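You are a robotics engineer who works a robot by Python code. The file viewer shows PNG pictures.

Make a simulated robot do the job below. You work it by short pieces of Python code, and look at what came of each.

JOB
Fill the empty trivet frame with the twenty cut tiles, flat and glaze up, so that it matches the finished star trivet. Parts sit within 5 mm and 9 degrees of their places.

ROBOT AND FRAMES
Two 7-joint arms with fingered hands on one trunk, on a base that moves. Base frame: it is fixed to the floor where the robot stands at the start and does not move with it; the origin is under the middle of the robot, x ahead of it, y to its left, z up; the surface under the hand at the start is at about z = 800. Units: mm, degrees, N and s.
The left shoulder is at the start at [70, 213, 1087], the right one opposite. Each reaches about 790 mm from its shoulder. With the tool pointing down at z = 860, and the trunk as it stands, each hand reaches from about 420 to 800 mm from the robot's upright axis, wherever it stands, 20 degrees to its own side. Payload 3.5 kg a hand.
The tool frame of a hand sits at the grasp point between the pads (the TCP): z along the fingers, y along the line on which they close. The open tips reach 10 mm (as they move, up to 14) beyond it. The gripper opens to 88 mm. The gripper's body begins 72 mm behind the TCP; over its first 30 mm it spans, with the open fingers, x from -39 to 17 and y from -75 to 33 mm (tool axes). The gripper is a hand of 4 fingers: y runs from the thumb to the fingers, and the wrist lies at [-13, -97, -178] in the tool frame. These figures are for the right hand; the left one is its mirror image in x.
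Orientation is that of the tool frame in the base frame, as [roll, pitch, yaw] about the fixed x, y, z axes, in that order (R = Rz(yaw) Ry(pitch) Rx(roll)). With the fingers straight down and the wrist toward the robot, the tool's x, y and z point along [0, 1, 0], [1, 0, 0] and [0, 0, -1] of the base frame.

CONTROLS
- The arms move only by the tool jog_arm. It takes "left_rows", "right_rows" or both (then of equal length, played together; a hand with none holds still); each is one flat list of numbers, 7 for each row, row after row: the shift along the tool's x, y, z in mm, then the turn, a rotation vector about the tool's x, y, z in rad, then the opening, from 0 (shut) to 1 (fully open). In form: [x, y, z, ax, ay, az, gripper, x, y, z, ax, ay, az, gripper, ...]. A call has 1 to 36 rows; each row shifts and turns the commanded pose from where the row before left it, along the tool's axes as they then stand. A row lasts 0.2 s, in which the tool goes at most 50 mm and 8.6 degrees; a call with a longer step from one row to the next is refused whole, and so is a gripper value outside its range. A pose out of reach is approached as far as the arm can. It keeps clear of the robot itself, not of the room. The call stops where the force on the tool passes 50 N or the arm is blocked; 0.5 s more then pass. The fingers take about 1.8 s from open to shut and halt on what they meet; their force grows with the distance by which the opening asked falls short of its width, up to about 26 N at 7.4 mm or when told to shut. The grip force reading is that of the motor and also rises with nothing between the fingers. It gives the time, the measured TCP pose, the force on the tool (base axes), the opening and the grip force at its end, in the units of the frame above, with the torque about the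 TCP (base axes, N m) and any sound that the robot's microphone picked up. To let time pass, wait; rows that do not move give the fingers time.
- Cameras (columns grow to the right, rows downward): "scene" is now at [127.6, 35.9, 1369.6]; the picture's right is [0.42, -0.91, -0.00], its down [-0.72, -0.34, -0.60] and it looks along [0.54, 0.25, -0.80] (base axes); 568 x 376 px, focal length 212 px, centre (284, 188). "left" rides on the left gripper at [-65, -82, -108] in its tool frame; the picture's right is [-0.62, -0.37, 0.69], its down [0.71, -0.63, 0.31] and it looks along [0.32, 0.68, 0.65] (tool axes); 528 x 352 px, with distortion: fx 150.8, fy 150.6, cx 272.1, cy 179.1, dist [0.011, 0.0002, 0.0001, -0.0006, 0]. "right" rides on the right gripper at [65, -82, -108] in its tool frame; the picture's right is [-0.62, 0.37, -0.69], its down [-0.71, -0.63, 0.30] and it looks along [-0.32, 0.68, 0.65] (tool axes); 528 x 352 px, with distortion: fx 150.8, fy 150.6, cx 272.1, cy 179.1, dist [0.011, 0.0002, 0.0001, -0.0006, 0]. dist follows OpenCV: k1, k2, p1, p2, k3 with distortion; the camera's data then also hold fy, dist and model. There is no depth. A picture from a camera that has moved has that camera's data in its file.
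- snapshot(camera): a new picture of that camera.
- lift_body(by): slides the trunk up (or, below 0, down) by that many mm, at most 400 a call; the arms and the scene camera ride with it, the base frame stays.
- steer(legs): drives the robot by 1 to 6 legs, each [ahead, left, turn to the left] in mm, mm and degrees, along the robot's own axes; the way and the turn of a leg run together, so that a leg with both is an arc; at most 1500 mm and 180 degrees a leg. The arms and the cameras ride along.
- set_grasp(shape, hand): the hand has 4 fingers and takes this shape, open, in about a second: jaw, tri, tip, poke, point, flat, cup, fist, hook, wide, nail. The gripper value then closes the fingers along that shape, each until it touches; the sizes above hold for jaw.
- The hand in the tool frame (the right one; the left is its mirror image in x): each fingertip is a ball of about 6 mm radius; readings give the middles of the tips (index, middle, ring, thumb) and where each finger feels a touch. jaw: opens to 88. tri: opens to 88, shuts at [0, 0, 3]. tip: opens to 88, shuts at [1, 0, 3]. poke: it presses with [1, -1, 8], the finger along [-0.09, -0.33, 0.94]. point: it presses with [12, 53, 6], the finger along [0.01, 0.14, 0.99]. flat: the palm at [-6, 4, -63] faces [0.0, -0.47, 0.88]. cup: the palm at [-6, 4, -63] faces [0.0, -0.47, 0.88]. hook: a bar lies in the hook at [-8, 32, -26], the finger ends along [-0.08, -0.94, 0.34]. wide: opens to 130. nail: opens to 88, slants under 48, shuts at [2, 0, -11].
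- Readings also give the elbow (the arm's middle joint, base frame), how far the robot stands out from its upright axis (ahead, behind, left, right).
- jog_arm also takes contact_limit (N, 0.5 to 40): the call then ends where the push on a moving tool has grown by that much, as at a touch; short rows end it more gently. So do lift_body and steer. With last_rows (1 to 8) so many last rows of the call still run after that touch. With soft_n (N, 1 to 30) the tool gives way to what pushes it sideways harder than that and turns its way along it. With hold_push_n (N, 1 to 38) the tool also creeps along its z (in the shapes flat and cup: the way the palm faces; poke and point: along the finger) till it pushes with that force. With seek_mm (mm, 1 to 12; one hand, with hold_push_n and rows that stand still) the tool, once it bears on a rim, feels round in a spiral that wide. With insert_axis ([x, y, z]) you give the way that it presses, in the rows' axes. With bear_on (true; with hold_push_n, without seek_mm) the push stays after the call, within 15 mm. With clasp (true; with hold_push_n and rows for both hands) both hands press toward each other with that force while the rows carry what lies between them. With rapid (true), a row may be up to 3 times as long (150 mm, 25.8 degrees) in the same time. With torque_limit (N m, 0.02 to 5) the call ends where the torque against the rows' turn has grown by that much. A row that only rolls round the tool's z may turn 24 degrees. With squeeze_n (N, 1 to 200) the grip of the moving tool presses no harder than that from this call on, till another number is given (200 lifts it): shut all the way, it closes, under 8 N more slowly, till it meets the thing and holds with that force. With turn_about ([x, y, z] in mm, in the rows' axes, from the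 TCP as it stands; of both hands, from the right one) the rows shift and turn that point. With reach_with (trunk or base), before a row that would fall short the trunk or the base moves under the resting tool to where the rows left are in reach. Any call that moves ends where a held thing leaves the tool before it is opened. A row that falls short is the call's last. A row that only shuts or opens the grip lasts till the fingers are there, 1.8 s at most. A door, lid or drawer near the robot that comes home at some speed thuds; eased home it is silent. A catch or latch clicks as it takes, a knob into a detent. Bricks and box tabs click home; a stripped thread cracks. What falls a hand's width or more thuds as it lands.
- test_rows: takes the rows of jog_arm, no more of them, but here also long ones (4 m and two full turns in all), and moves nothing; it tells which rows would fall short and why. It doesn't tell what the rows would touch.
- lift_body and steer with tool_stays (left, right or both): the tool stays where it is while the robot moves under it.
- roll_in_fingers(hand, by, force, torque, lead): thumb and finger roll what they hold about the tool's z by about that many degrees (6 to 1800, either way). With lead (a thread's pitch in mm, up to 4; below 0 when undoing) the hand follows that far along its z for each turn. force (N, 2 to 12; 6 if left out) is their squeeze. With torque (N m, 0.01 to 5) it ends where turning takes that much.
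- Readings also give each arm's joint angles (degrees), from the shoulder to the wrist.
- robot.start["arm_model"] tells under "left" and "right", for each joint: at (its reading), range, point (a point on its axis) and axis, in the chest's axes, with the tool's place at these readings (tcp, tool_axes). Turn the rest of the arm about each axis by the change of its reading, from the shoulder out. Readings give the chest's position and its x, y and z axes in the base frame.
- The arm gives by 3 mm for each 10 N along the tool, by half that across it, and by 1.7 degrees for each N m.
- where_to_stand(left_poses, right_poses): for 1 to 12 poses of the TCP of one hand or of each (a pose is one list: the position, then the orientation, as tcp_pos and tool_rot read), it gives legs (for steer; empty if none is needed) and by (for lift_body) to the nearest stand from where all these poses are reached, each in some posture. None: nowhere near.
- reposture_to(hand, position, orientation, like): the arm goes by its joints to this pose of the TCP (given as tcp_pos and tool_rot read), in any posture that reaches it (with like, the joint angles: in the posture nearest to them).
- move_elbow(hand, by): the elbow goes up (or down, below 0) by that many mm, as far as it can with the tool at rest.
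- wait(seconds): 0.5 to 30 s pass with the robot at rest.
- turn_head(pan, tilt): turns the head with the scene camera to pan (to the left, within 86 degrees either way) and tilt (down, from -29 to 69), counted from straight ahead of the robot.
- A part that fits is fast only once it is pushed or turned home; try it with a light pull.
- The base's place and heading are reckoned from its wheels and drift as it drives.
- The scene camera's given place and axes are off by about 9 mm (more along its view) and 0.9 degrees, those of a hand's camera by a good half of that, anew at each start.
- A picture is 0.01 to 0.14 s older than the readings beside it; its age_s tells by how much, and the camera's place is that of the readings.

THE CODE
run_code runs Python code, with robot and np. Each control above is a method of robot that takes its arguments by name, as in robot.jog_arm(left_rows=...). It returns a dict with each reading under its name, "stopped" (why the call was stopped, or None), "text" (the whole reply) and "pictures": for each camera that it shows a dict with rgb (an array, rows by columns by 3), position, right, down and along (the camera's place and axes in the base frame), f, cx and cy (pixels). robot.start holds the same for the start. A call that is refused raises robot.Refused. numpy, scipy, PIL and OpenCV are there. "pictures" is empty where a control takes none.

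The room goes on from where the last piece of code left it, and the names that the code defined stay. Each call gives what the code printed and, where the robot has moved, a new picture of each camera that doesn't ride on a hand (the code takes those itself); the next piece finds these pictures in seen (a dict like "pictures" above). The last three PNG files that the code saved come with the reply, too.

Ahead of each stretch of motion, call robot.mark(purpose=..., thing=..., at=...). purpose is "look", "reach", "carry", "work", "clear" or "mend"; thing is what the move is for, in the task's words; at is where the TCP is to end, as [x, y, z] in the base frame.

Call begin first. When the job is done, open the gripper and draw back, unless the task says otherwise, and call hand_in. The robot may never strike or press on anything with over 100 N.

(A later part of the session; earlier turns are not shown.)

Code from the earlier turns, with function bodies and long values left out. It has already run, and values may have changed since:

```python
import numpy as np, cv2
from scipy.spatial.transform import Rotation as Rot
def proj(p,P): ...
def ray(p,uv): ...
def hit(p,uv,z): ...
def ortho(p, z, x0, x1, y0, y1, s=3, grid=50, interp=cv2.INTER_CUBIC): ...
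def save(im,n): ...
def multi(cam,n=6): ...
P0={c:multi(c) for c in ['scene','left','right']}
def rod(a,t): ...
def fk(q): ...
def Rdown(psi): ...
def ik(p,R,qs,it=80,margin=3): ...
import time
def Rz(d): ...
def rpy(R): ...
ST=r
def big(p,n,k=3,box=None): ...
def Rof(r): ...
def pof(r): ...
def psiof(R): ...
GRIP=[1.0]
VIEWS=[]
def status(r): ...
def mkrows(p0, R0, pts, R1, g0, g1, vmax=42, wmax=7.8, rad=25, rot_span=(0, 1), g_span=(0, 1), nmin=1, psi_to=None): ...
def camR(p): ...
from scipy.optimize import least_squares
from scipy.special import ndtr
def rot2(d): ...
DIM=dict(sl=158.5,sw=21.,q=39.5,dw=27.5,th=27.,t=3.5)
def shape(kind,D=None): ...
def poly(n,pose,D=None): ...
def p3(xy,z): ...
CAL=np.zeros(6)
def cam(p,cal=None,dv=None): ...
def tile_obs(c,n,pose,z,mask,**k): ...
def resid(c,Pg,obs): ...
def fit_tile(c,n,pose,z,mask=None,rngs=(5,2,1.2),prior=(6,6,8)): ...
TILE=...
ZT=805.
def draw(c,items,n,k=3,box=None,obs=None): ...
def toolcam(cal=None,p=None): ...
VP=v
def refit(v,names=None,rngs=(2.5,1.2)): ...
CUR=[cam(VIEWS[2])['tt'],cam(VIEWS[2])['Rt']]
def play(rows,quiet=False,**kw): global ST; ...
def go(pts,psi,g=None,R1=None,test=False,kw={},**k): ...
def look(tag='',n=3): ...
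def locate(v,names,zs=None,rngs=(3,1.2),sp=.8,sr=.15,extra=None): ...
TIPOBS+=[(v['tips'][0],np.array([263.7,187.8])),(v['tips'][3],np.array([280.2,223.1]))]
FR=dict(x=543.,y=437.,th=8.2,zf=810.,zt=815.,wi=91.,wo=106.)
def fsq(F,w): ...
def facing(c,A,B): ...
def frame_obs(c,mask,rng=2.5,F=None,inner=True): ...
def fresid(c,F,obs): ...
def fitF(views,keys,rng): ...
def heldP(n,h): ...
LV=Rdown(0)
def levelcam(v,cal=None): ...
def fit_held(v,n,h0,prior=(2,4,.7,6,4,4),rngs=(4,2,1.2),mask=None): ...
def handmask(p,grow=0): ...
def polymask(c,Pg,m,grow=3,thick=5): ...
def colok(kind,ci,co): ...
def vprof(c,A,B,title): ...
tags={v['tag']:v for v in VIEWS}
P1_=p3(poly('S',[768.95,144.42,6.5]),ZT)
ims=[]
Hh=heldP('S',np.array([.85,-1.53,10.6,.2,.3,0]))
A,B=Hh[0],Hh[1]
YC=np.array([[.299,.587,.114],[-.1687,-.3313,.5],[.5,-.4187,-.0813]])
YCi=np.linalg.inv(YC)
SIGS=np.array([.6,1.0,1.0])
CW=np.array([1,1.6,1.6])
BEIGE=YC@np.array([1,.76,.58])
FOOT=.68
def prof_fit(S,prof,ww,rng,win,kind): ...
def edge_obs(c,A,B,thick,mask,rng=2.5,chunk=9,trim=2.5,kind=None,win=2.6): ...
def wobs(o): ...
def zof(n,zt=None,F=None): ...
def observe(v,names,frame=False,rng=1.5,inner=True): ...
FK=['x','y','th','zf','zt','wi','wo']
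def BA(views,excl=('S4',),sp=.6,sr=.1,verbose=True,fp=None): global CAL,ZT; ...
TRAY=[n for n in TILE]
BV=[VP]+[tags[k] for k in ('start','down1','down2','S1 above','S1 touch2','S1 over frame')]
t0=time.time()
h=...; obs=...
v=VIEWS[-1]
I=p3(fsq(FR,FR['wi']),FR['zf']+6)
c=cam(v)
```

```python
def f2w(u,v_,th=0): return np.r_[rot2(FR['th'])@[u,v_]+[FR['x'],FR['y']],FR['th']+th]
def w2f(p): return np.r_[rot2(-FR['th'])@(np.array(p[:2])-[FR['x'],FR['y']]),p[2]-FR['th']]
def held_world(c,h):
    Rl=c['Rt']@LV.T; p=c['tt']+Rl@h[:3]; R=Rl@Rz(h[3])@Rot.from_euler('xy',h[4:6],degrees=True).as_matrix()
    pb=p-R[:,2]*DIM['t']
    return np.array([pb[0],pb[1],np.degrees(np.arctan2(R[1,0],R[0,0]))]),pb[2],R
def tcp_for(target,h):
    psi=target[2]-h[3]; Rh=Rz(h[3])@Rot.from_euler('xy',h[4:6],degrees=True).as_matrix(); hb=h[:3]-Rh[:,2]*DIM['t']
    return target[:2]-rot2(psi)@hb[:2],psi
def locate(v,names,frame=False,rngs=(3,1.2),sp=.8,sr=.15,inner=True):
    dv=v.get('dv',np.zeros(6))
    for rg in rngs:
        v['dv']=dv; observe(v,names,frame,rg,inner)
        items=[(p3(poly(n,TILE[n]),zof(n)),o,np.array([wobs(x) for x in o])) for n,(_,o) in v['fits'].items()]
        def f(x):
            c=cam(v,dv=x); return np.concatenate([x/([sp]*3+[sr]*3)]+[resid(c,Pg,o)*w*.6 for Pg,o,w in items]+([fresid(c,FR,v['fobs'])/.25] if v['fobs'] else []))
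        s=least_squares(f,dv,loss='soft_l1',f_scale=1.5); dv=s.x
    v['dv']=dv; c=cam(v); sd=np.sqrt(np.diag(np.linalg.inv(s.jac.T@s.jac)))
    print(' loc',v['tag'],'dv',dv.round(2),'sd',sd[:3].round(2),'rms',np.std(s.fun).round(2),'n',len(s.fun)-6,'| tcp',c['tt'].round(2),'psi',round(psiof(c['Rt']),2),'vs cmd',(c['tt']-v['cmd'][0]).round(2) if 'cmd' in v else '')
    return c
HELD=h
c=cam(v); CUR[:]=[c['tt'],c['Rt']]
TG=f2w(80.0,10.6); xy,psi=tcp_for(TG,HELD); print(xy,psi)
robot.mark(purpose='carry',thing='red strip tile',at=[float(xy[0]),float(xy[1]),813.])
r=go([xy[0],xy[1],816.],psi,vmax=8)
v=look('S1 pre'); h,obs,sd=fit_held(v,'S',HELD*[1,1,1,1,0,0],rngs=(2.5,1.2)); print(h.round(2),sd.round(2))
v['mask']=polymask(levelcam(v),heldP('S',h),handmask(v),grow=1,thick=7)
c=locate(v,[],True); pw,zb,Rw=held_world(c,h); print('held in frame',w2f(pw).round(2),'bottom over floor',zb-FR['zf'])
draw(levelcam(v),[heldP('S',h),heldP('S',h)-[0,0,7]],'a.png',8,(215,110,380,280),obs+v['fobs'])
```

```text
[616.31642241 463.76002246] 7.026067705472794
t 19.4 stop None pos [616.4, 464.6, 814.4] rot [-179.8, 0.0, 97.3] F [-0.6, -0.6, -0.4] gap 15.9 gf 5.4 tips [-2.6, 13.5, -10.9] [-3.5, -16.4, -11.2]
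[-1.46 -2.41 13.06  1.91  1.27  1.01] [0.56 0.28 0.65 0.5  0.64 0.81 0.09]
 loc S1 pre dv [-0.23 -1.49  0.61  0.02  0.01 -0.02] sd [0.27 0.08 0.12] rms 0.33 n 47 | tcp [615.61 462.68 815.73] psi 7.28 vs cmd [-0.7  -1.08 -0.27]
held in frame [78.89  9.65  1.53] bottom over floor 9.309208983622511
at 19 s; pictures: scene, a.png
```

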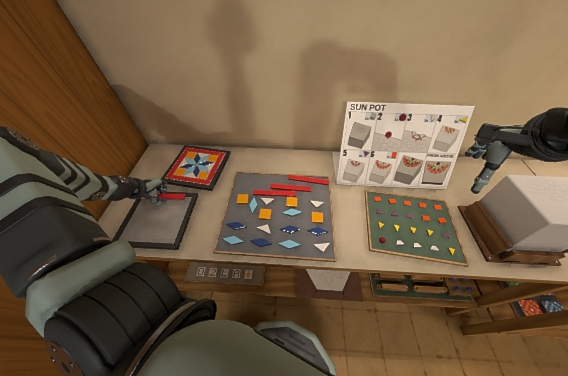

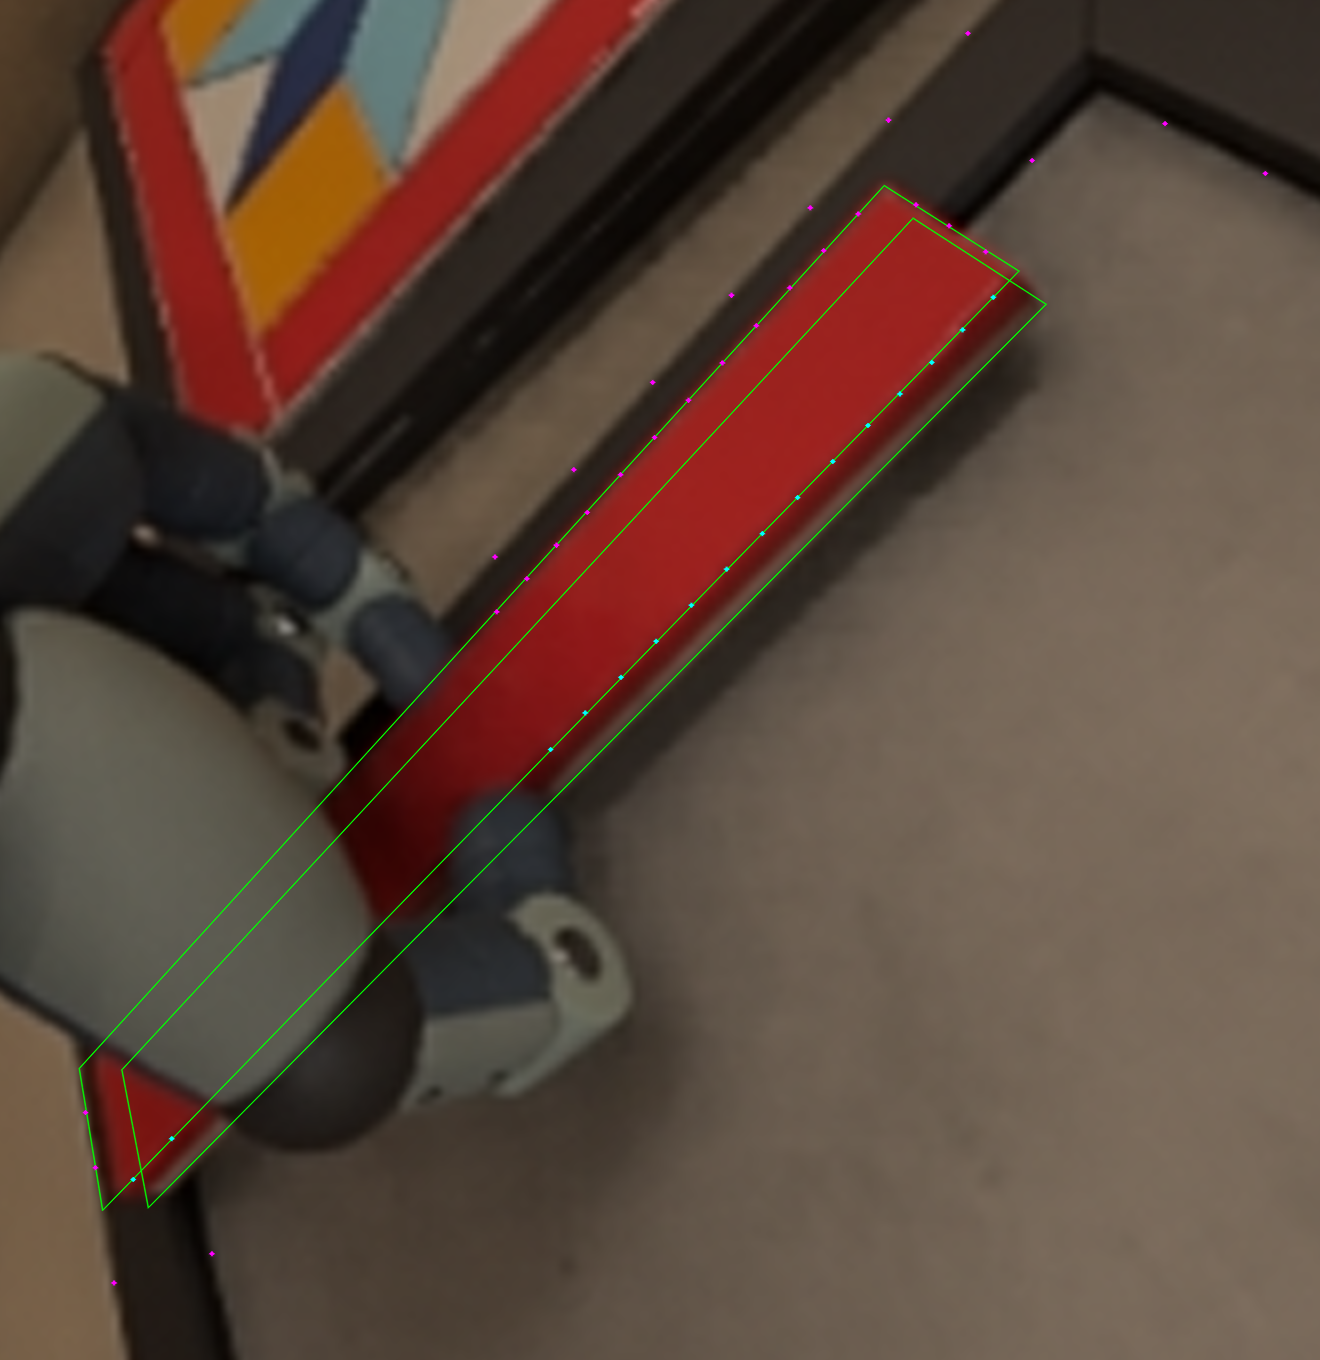

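```python
CH=dict(S=np.array([1,-1.6,.45]),Q=np.array([.25,.5,-1.]),L=np.array([-1,.8,.5]),B=np.array([-.68,0,1.]))
_pf=prof_fit
def prof_fit(S,prof,ww,rng,win,kind):
    b0=_pf(S,prof,ww,rng,win,kind)
    if kind not in CH: return b0
    q=prof@CH[kind]; dl=np.arange(-rng,rng+.01,.1); D=S[None,:]-dl[:,None]
    wt=np.exp(-.5*(np.maximum(0,abs(D-ww*.35)-ww*.35)/(win*.7))**4); best=None
    a=ndtr(-D/1.0); b=ndtr((D-ww*FOOT)/1.0); mu=(q*wt).sum(1)/wt.sum(1); var=((q-mu[:,None])**2*wt).sum(1)/wt.sum(1)
    for k in ([b0[3]] if (b0 and ww>.3) else [.55]):
        M=np.stack([a+k*(1-a-b),b],-1); Mw=M*wt[...,None]
        co=np.linalg.solve(Mw.transpose(0,2,1)@M+1e-6*np.eye(2),(Mw.transpose(0,2,1)@q)[...,None])
        sc=((((M@co)[...,0]-q)**2*wt).sum(1)/wt.sum(1)+1)/(var+1); sc[co[:,0,0]<co[:,1,0]+12]=9
        i=np.argmin(sc); best=(sc[i],dl[i],k,co[i,:,0])
    if b0 and b0[0]<.04 and (abs(b0[1]-best[1])<.8 or best[0]>.1): return b0
    if best[0]<.05: return (max(.05,best[0]*2),best[1],(np.zeros(3),np.zeros(3)),best[2])
    return b0
for w in VIEWS[-2:]:
    h,obs,sd=fit_held(w,'S',HELD*[1,1,1,1,0,0],rngs=(2.5,1.5)); print(h.round(2),sd.round(2))
pw,zb,Rw=held_world(c,h); print('held in frame',w2f(pw).round(2),'bottom over floor',zb-FR['zf'])
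print(w2f(held_world(c,HELD)[0]).round(2))
draw(levelcam(v),[heldP('S',h),heldP('S',h)-[0,0,7]],'a.png',8,(215,110,380,280),obs+v['fobs'])
```

```text
[-0.61 -2.33 12.02  0.73 -0.09  1.13] [0.5  0.21 0.56 0.43 0.53 0.77 0.1 ]
[-0.9  -2.21 12.29  0.85 -0.1   1.3 ] [0.47 0.2  0.55 0.44 0.53 0.69 0.06]
held in frame [79.42  9.69  0.46] bottom over floor 8.542032144270365
[79.18  9.63  0.25]
at 19 s; pictures: a.png
```

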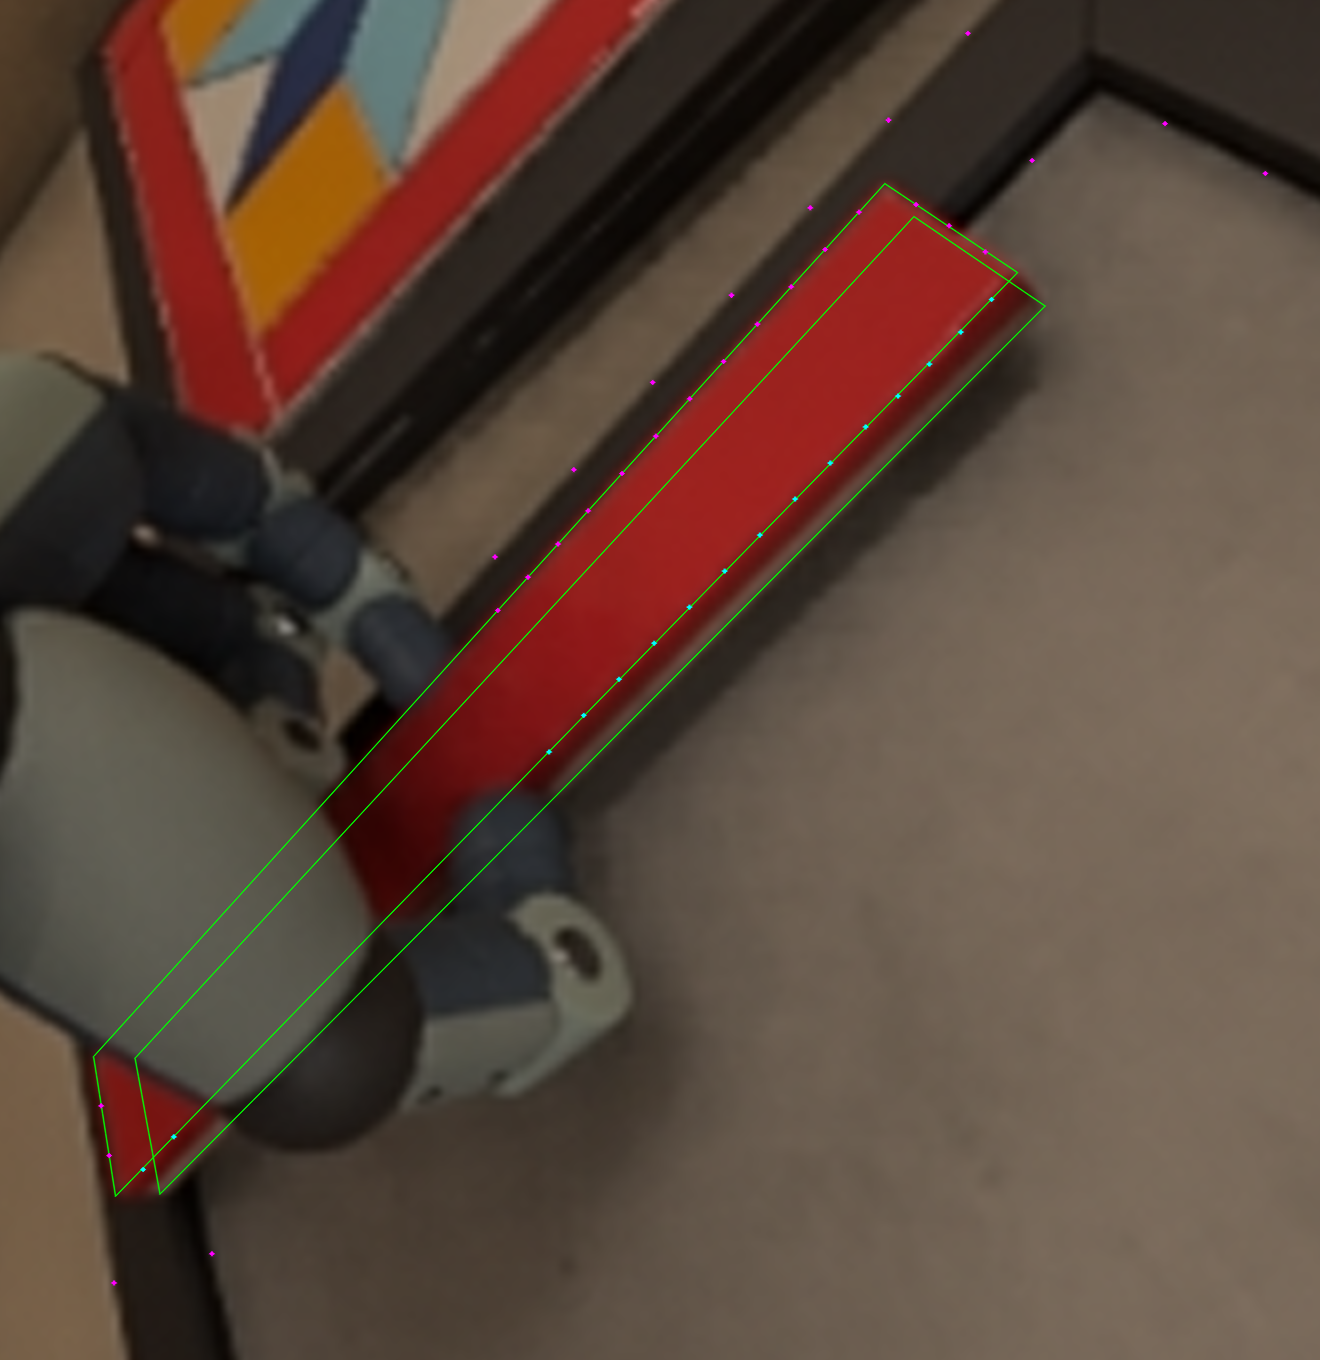

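```python
HELD=h
def lower_to(TG,c,h,zb_target,**kw):
    CUR[:]=[c['tt'],c['Rt']]
    pw,zb,Rw=held_world(c,h); dpsi=TG[2]-pw[2]; dpsi=(dpsi+90)%180-90 if abs(dpsi)>90 else dpsi
    off=pw[:2]-c['tt'][:2]; xy=TG[:2]-rot2(dpsi)@off; z=c['tt'][2]+FR['zf']+zb_target-zb
    return go([xy[0],xy[1],z],0,R1=Rz(dpsi)@c['Rt'],vmax=4,kw=kw)
def measure_held(tag,n,h0,names=(),inner=True,prior=(2,4,.7,6,4,4)):
    v=look(tag); h,obs,sd=fit_held(v,n,np.r_[h0[:4],np.array(h0[4:])*.5],prior=prior,rngs=(2.5,1.5))
    v['mask']=polymask(levelcam(v),heldP(n,h),handmask(v),grow=1,thick=7); v['hobs']=obs; v['h']=h
    c=locate(v,list(names),True,inner=inner); pw,zb,Rw=held_world(c,h)
    print(' held',h.round(2),'sd',None if sd is None else sd.round(2),len(obs),'in frame',w2f(pw).round(2),'bottom over floor',round(zb-FR['zf'],2))
    return v,c,h
r=lower_to(f2w(79.9,10.5),c,HELD,5.3)
v,c,h=measure_held('S1 low','S',HELD); print(ST.get('left_touch'))
big(v,'a.png',8,(215,110,380,280))
```

```text
t 20.0 stop None pos [617.8, 467.5, 812.5] rot [180.0, 0.1, 96.5] F [0.0, -0.5, 2.2] gap 16.7 gf 5.5 tips [-2.6, 13.5, -10.9] [-3.5, -16.4, -11.2]
 loc S1 low dv [ 0.81 -0.99 -0.04 -0.03 -0.14  0.11] sd [0.25 0.08 0.1 ] rms 0.32 n 51 | tcp [616.42 463.35 812.73] psi 6.65 vs cmd [ 0.42 -0.2   0.25]
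 held [-0.99 -2.35 12.46  1.3  -0.36  0.4 ] sd [0.45 0.2  0.51 0.4  0.48 0.66 0.12] 33 in frame [80.28 10.07  0.29] bottom over floor 5.71
[[-1.8, 10.1, -8.0], None, None, [-2.3, -11.6, -11.5]]
at 20 s; pictures: scene, a.png
```

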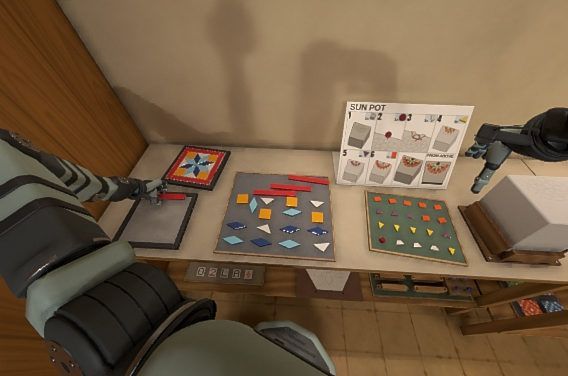

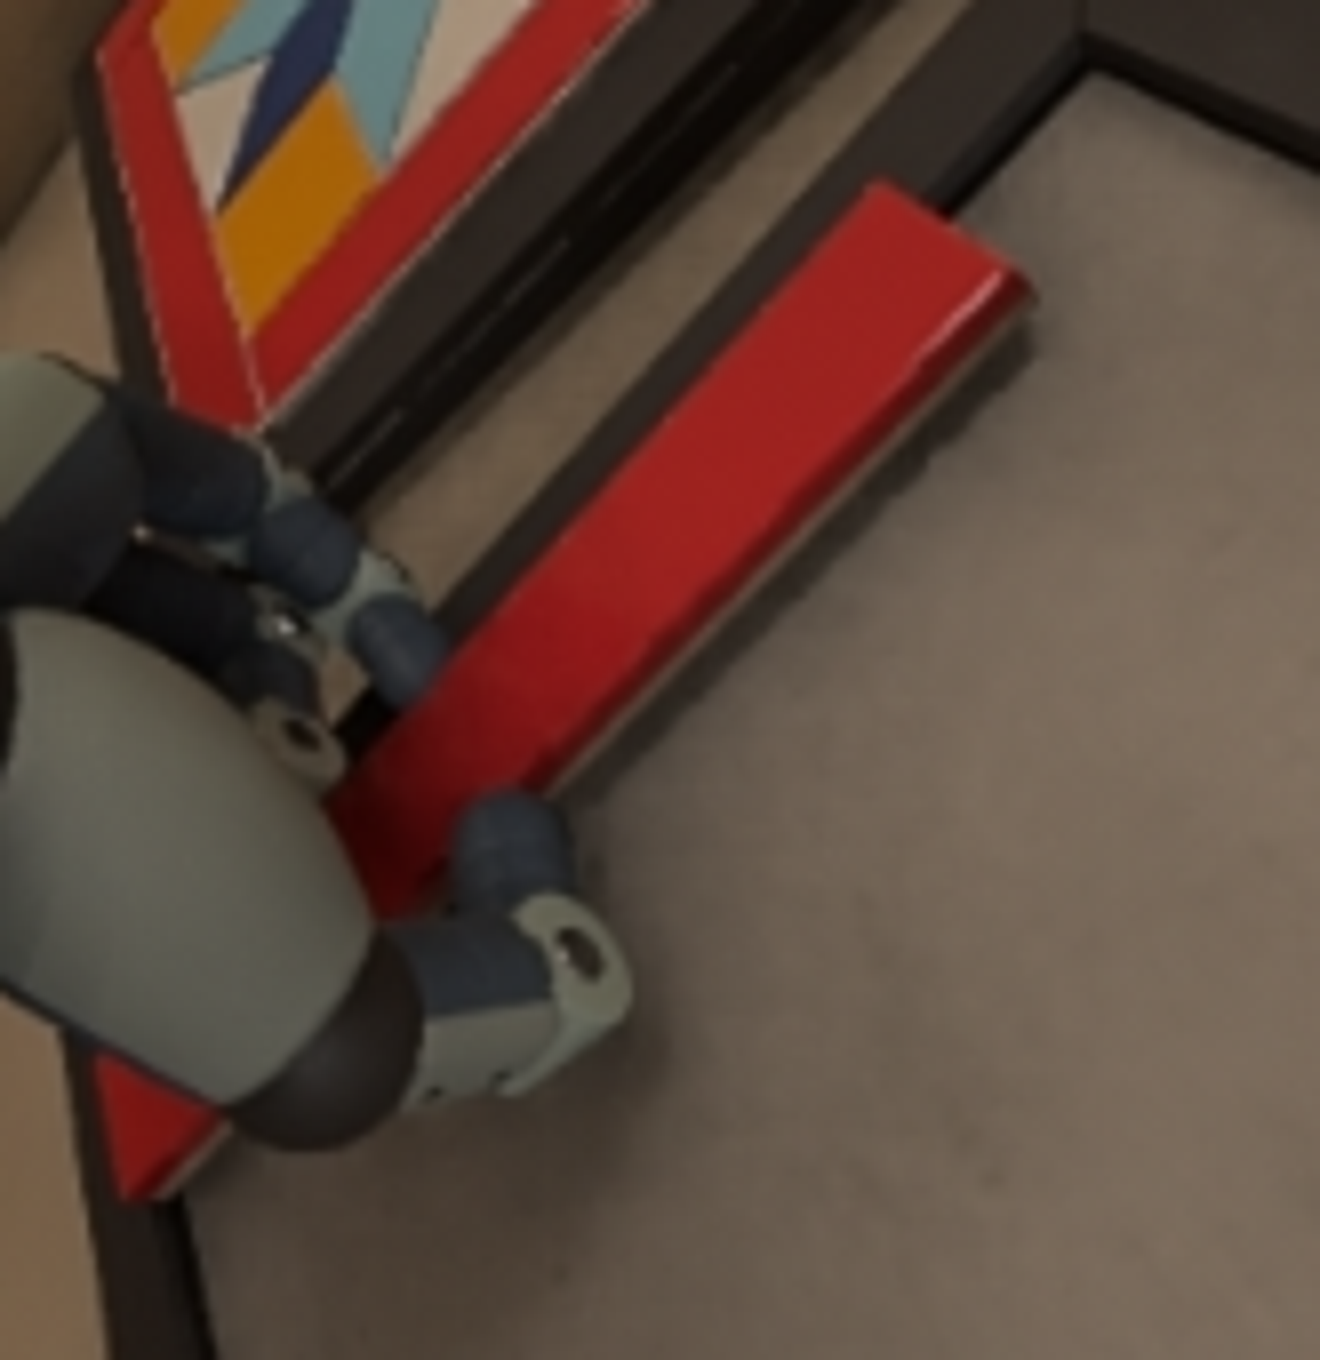

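```python
CUR[:]=[c['tt'],c['Rt']]
robot.mark(purpose='clear',thing='red strip tile',at=[float(c['tt'][0]),float(c['tt'][1]),813.])
r=play([[0,0,0,0,0,0,28/88]]*2)
v=look('S1 released'); TILE['S1p']=f2w(80.2,10.1,.2)
v['mask']=polymask(cam(v),p3(poly('S',TILE['S1p']),zof('S1p')),handmask(v),grow=2,thick=7)
c=locate(v,[],True)
pose,obs,sd=fit_tile(c,'S1p',TILE['S1p'],zof('S1p'),handmask(v),rngs=(3,1.5)); print(w2f(pose).round(2),sd.round(2),len(obs))
draw(c,[p3(poly('S',pose),zof('S1p'))],'a.png',8,(215,110,380,280),obs)
big(v,'b.png',8,(215,110,380,280))
```

```text
t 21.4 stop None pos [617.7, 467.5, 812.3] rot [180.0, 0.1, 96.5] F [-0.8, 0.6, 2.2] gap 28.6 gf 0.1 tips [-1.6, 19.3, -11.9] [-1.7, -20.3, -11.0]
 loc S1 released dv [ 0.71 -0.88 -0.04 -0.03 -0.08 -0.01] sd [0.26 0.08 0.11] rms 0.25 n 49 | tcp [616.28 463.35 812.49] psi 6.5 vs cmd [-0.15  0.   -0.24]
[80.35 10.14  0.07] [0.09 0.09 0.11 0.09] 23
at 21 s; pictures: scene, a.png, b.png
```

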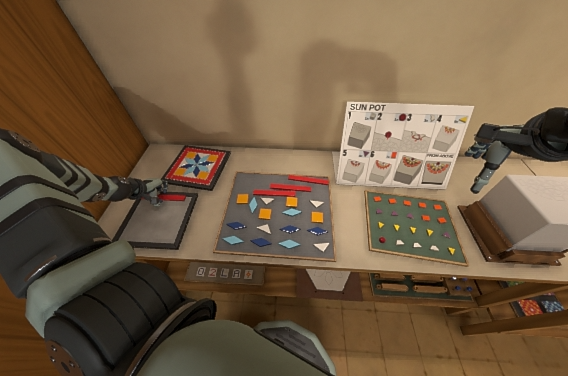

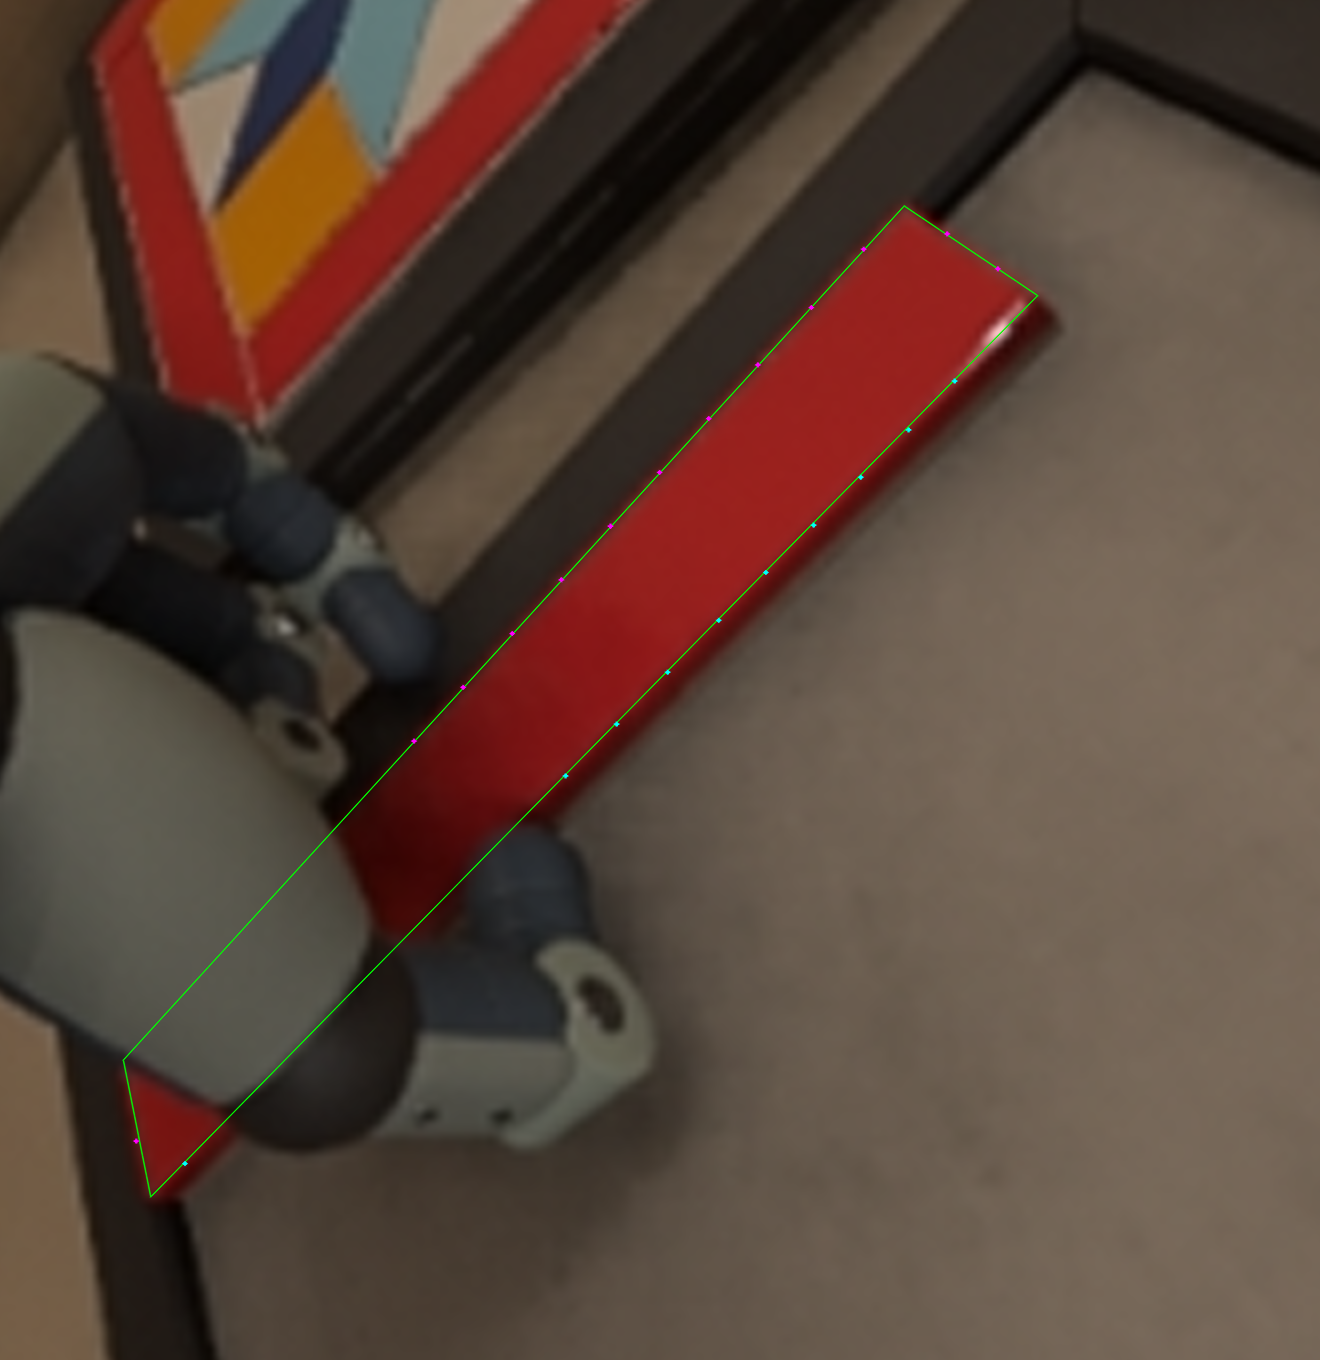

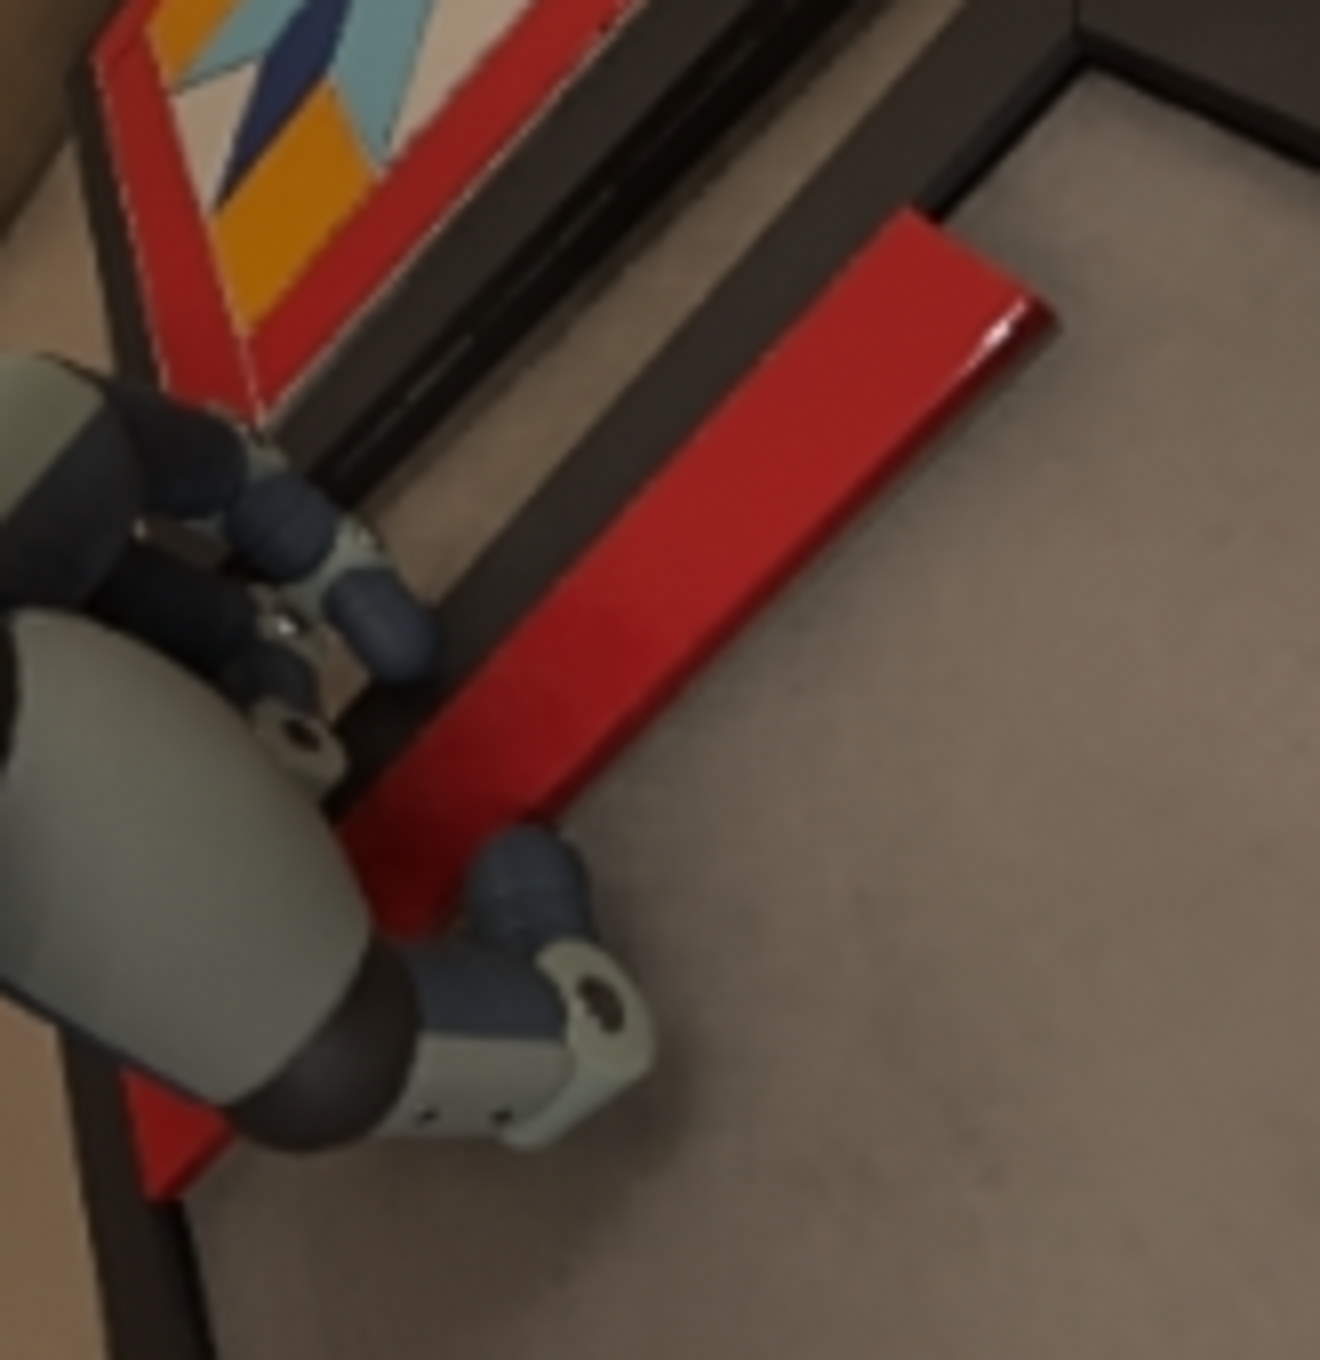

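```python
TILE['S1p']=pose; PLACED=['S1p']; TRAY.remove('S1')
CUR[:]=[c['tt'],c['Rt']]
tc=toolcam()
for nm,uv,x in [('thumb axle',(290,235),-9),('thumb axle',(290,235),-7),('index axle?',(259,180),-6)]:
    d=ray(tc,np.array(uv,float)); print(nm,(tc['position']+d*(x-tc['position'][0])/d[0]).round(1))
# S4 and T4 from the early pictures
w=tags['down1']; print(fit_tile(cam(w),'S4',[800,-50,0],ZT+2,rngs=(4,2,1.2))[0])
w=tags['S1 above']; 
for dz in (0,2,3): print(dz,fit_tile(cam(w),'S4',[800,-50,0],ZT+dz,rngs=(5,2,1.2))[0],fit_tile(cam(tags['start']),'S4',[800,-50,0],ZT+dz,rngs=(4,2,1.2))[0])
TILE['S4']=np.array([799.,-51.,0.])
pr=P0['right']
for n in ('B4','L2','Q4','T4'):
    ps,obs,sd=fit_tile(pr,n,np.array(TILE[n])+([-2,3,0] if n!='T4' else 0),ZT,np.zeros((352,528),np.uint8),rngs=(4,1.5)); print(n,np.round(TILE[n],1),ps.round(1),len(obs))
def pdist(P,Pg):
    return -cv2.pointPolygonTest(Pg.astype(np.float32),(float(P[0]),float(P[1])),True)
def grasp_of(n,psi_off):
    # pinch middle, yaw and width
    x,y,th=TILE[n]; k=n[0]; mid=np.array([x,y],float)
    w={'S':DIM['sw'],'Q':DIM['q'],'L':DIM['dw'],'B':DIM['dw'],'T':DIM['th']}[k]
    if k=='T': mid=mid+rot2(th)@[-DIM['th']/6,0]
    return mid,th+psi_off,w
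def lanes(n,psi_off,others):
    mid,psi,w=grasp_of(n,psi_off); e=rot2(psi)@[1,0]; out=[]
    for sgn in (1,-1):
        free=45; who=''
        for d in np.arange(6,45,1.):
            P=mid+sgn*e*(w/2+d); ds=[(pdist(P,poly(o,TILE[o])),o) for o in others if o!=n]
            if ds and min(ds)[0]<6.5: free=d+6; who=min(ds)[1]; break
        out.append((int(free),who))
    return round(psi,1),out
for n in TRAY:
    offs={'S':[0],'Q':[0,-90],'L':[-22.5,22.5],'B':[-22.5,22.5],'T':[0]}[n[0]]
    if n=='T3': offs=[-180]
    if n=='L4': offs=[-22.5,22.5,-157.5,-202.5]
    print(n,np.round(TILE[n],1),[lanes(n,o,TRAY) for o in offs])
```

```text
thumb axle [ -9.  -39.9 -18.8]
thumb axle [ -7.  -38.4 -15.4]
index axle? [ -6.   26.1 -20.1]
[796.28958397 -47.33351109   0.2014348 ]
0 [797.57380941 -48.67369388   0.20171946] [797.18781797 -50.01052469   0.26105559]
2 [795.81165103 -48.00793025   0.15882864] [796.11423446 -50.01386134   0.0937198 ]
3 [794.91545667 -47.67880833   0.13709918] [795.59207342 -50.01590299   0.2668931 ]
B4 [ 582.5 -103.3    5.3] [ 580.  -100.3    5. ] 6
L2 [520.6 -19.7   7.9] [517.9 -15.7   7.7] 10
Q4 [634.2 -97.4   4.9] [633.  -94.5   3.9] 4
T4 [ 532 -120   16] [ 529.2 -119.    15.9] 7
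S2 [746.2  13.5   4.5] [(np.float64(4.5), [(32, 'S4'), (12, 'S3')])]
S3 [709.   68.6   7.9] [(np.float64(7.9), [(12, 'S2'), (17, 'T1')])]
S4 [799. -51.   0.] [(np.float64(0.0), [(45, ''), (27, 'S2')])]
Q1 [661.2 177.1  11.6] [(np.float64(11.6), [(45, ''), (45, '')]), (np.float64(-78.4), [(19, 'L4'), (45, '')])]
Q2 [614.3  81.4   4.9] [(np.float64(4.9), [(20, 'T1'), (27, 'T3')]), (np.float64(-85.1), [(45, ''), (25, 'L4')])]
Q3 [681.   -1.6   4.9] [(np.float64(4.9), [(12, 'S3'), (12, 'L3')]), (np.float64(-85.1), [(45, ''), (49, 'T1')])]
Q4 [634.2 -97.4   4.9] [(np.float64(4.9), [(20, 'T2'), (18, 'B4')]), (np.float64(-85.1), [(45, ''), (45, '')])]
L1 [500.8 159.7   3.6] [(np.float64(-18.9), [(34, 'B1'), (45, '')]), (np.float64(26.1), [(32, 'B1'), (45, '')])]
L2 [520.6 -19.7   7.9] [(np.float64(-14.6), [(33, 'B3'), (45, '')]), (np.float64(30.4), [(33, 'B3'), (45, '')])]
L3 [637.9  -9.5  13. ] [(np.float64(-9.5), [(12, 'Q3'), (44, 'B3')]), (np.float64(35.5), [(14, 'Q3'), (45, '')])]
L4 [642.6 131.7  99.6] [(np.float64(77.1), [(12, 'Q1'), (19, 'Q2')]), (np.float64(122.1), [(45, ''), (26, 'T1')]), (np.float64(-57.9), [(26, 'T1'), (45, '')]), (np.float64(-102.9), [(19, 'Q2'), (12, 'Q1')])]
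B1 [552.6 165.5   1.8] [(np.float64(-20.7), [(45, ''), (36, 'L1')]), (np.float64(24.3), [(45, ''), (31, 'L1')])]
B2 [510.6  70.    2.3] [(np.float64(-20.2), [(25, 'T3'), (45, '')]), (np.float64(24.8), [(35, 'T3'), (45, '')])]
B3 [572.6 -13.9  10.6] [(np.float64(-11.9), [(46, 'L3'), (31, 'L2')]), (np.float64(33.1), [(45, ''), (36, 'L2')])]
B4 [ 582.5 -103.3    5.3] [(np.float64(-17.2), [(21, 'Q4'), (38, 'T4')]), (np.float64(27.8), [(22, 'Q4'), (32, 'T4')])]
T1 [670.9  87.7   6. ] [(np.float64(6.0), [(16, 'S3'), (20, 'Q2')])]
T2 [691.  -91.2   2.9] [(np.float64(2.9), [(45, ''), (20, 'Q4')])]
T3 [559.   68.2 164.3] [(np.float64(-15.7), [(22, 'Q2'), (28, 'B2')])]
T4 [ 532 -120   16] [(16, [(31, 'B4'), (45, '')])]
at 21 s; pictures: none, as the robot has not moved
```

```python
TILE['T4']=np.array([531.8,-123.,16.]); TILE['S4']=np.array([796.,-48.5,.2])
MID=np.array([-1.3,-.5,0]); ZC=805.0
LBL=dict(S='red strip tile',Q='yellow square tile',L='light blue diamond tile',B='dark blue diamond tile',T='white triangle tile')
def pick_pose(n,off):
    mid,psi,w=grasp_of(n,off); return mid-(Rdown(psi)@MID)[:2],psi,w
def checked(pts,psi,g=None,**k):
    g=GRIP[0] if g is None else g
    rows=mkrows(CUR[0],CUR[1],pts,Rdown(psi),GRIP[0],g,**k)
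    t=robot.test_rows(left_rows=[float(x) for x in rows[:36].ravel()])['text']
    if not t.startswith('every row is in reach'):
        print(len(rows),t); raise RuntimeError('not in reach')
    r=play(rows); print('  rows',len(rows),'q',r['left_joint angles'],'elbow',r['left_elbow'])
    if r['stopped']: raise RuntimeError(r['stopped'])
    return r
def approach(n,off,margin=8,zpre=820,ztr=848):
    xy,psi,w=pick_pose(n,off); p=CUR[0]
    robot.mark(purpose='reach',thing=LBL[n[0]],at=[float(xy[0]),float(xy[1]),ZC])
    checked([[p[0],p[1],ztr],[xy[0],xy[1],ztr],[xy[0],xy[1],zpre]],psi,g=(w+margin)/88,rot_span=(.06,.92),g_span=(.08,.6),vmax=46)
    return see_tile(n,off)
def see_tile(n,off):
    v=look(n+' above'); c=locate(v,[t for t in TRAY if t!='S4'])
    pose,obs,sd=fit_tile(c,n,TILE[n],ZT+(2 if n=='S4' else 0),handmask(v),rngs=(4,2,1.2))
    print(' tile',n,pose.round(2),'moved',(pose-TILE[n]).round(2),'sd',None if sd is None else sd.round(2),len(obs))
    TILE[n]=pose; CUR[:]=[c['tt'],c['Rt']]; v['own']=(n,pose.copy())
    draw(c,[p3(poly(t,TILE[t]),ZT) for t in TRAY],'a.png',5,(200,110,440,330),obs)
    return v,c
v,c=approach('L1',-22.5)
```

```text
t 23.8 stop None pos [502.5, 163.3, 818.8] rot [-179.8, -0.1, 71.2] F [-0.4, 0.3, 0.6] gap 34.5 gf 0.1 tips [-1.0, 23.1, -11.0] [-1.6, -24.1, -11.4]
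  rows 10 q [136.0, 62.3, -23.8, 141.5, -22.8, 43.1, -83.1] elbow [414.1, 366.3, 1240.8]
 loc L1 above dv [-1.39 -1.22  0.02  0.06  0.03 -0.17] sd [0.29 0.2  0.3 ] rms 0.63 n 127 | tcp [500.06 159.63 820.3 ] psi -18.8 vs cmd [-1.6  -1.16  0.3 ]
 tile L1 [500.8  159.69   2.8 ] moved [ 0.04 -0.03 -0.79] sd [0.12 0.25 0.42 0.09] 10
at 24 s; pictures: scene, a.png
```

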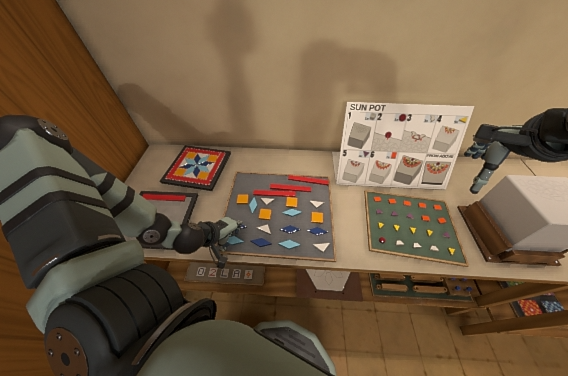

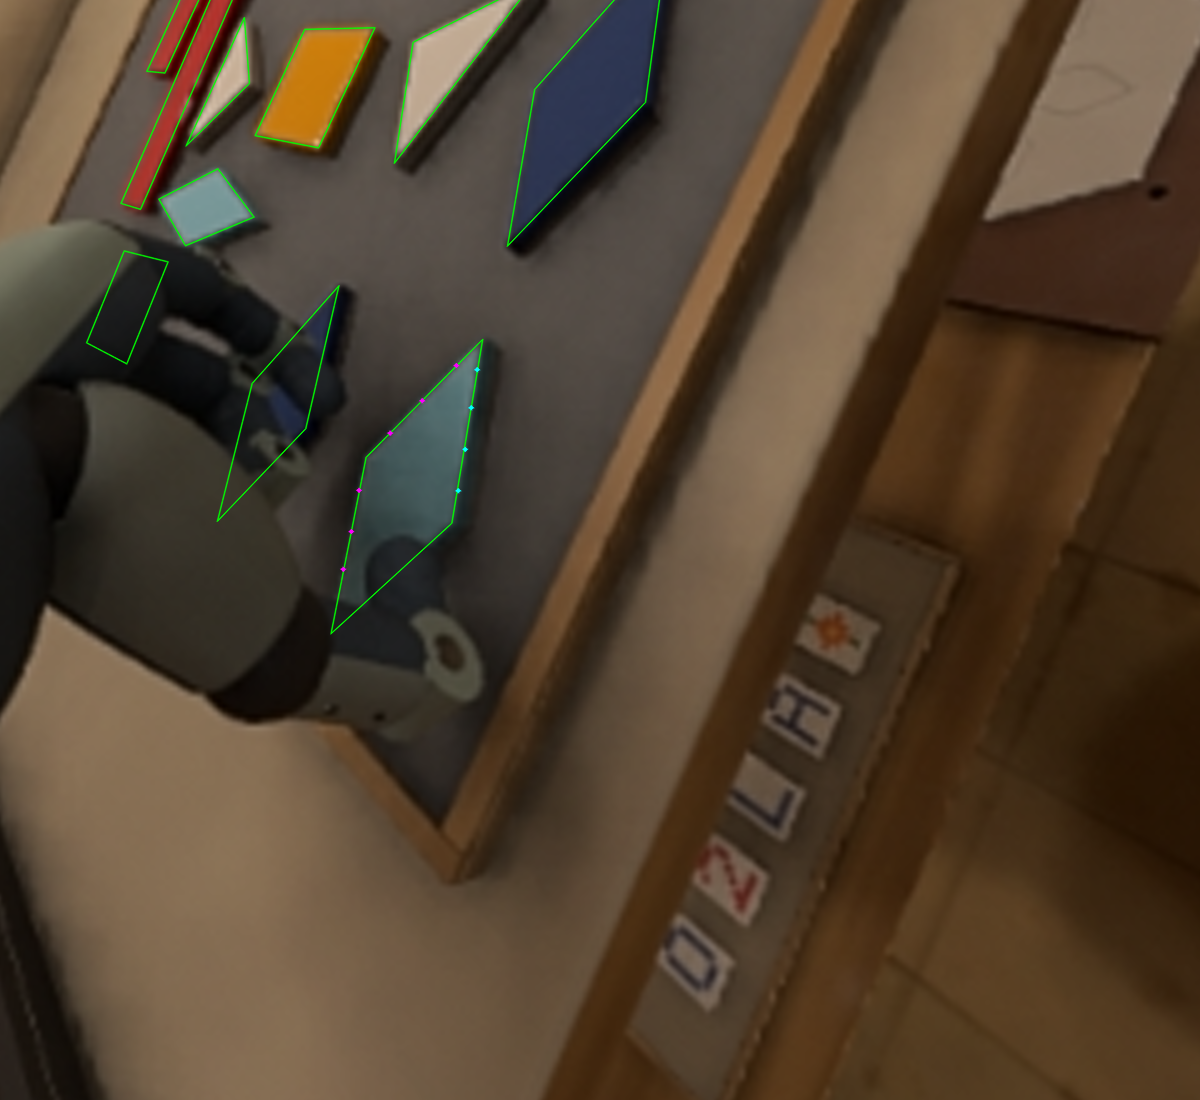

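```python
BV=BV+[VIEWS[-1]]
w=[x for x in VIEWS if x['tag']=='S1 released'][0]; w['mask']=handmask(w); observe(w,['S1p'],True,1.2); BV.append(w)
BA(BV,verbose=False)
c=cam(v); CUR[:]=[c['tt'],c['Rt']]
def grab(n,off,zc=ZC,sq=5):
    xy,psi,w=pick_pose(n,off); g=GRIP[0]; p=CUR[0]
    rows=mkrows(CUR[0],CUR[1],[[xy[0],xy[1],zc+9],[xy[0],xy[1],zc]],Rdown(psi),g,g,vmax=7,rad=4,rot_span=(0,.5))
    r=play(rows,quiet=True)
    r=play([[0,0,0,0,0,0,g]]*2+[[0,0,0,0,0,0,0]]*2,hold_push_n=3,squeeze_n=sq); print('  touch',r.get('left_touch'))
    if r['stopped'] or r['left_finger_gap']<w-8: raise RuntimeError('grasp?')
    CUR[0]=np.r_[xy,r['left_tcp_pos'][2]-1.]
    return r
def lift(n,off,slot):
    robot.mark(purpose='carry',thing=LBL[n[0]],at=[float(slot[0]),float(slot[1]),813.])
    r=play([[0,0,-8,0,0,0,0]]*2); print('  touch',r.get('left_touch'))
    if n in TRAY: TRAY.remove(n)
    mid,psi,w=grasp_of(n,off); e=rot2(-psi)@(TILE[n][:2]-mid)
    h0=np.array([-.7+e[0],-1.8+e[1],12.,-off,0,0])
    v=look(n+' lifted'); h,obs,sd=fit_held(v,n,h0,rngs=(3.5,2,1.5)); v['h']=h
    print(' held',h.round(2),'sd',None if sd is None else sd.round(2),len(obs))
    v['mask']=polymask(levelcam(v),heldP(n,h),handmask(v),grow=2,thick=7)
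    c=locate(v,[t for t in TRAY if t!='S4']); CUR[:]=[c['tt'],c['Rt']]
    a=draw(levelcam(v),[heldP(n,h)],None,8,(225,150,330,260),obs); b=draw(levelcam(v),[],None,8,(225,150,330,260)); save(np.hstack([a,b]),'b.png')
    return v,c,h
SC=1.013
def slotD(k): 
    ph=np.radians(22.5+45*k); r=40*np.cos(np.pi/8)*SC
    return np.array([r*np.cos(ph),r*np.sin(ph),22.5+45*k-90])
r=grab('L1',-22.5)
v,c,HELD=lift('L1',-22.5,f2w(*slotD(7)))
```

```text
it 3 rms 0.49 cal [-0.74 -3.05 -6.45 -0.11  0.42 -0.52] [0.61 0.76 0.81 0.11 0.08 0.11] z 815.47 FR [536.56 440.21   7.36 813.4  818.13  90.53 106.48] [0.82 0.75 0.17 0.97 0.99 0.21 0.27]
t 26.1 stop None pos [503.4, 162.7, 804.5] rot [179.7, 0.2, 70.2] F [0.4, -0.6, 4.7] gap 25.5 gf 5.3 tips [-2.2, 17.9, -11.1] [-1.4, -18.6, -10.9]
  touch [[-3.3, 14.8, -5.9], None, None, [-1.1, -15.1, -9.4]]
t 27.0 stop None pos [504.6, 163.0, 820.3] rot [179.8, 0.2, 70.1] F [0.4, -0.8, 0.1] gap 21.9 gf 5.0 tips [-2.0, 17.3, -10.0] [-2.0, -17.8, -10.7]
  touch [[-1.6, 12.9, -9.5], None, None, [-2.2, -14.5, -11.3]]
 held [-0.51 -3.31 12.01 21.99 -0.08  2.67] sd [0.76 0.71 0.67 3.1  3.4  2.22 0.1 ] 10
 loc L1 lifted dv [-0.88 -0.17 -0.3   0.04  0.15 -0.05] sd [0.32 0.24 0.32] rms 0.58 n 115 | tcp [502.35 162.1  819.46] psi -19.86 vs cmd [ 0.71  0.48 -0.04]
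at 27 s; pictures: scene, b.png
```

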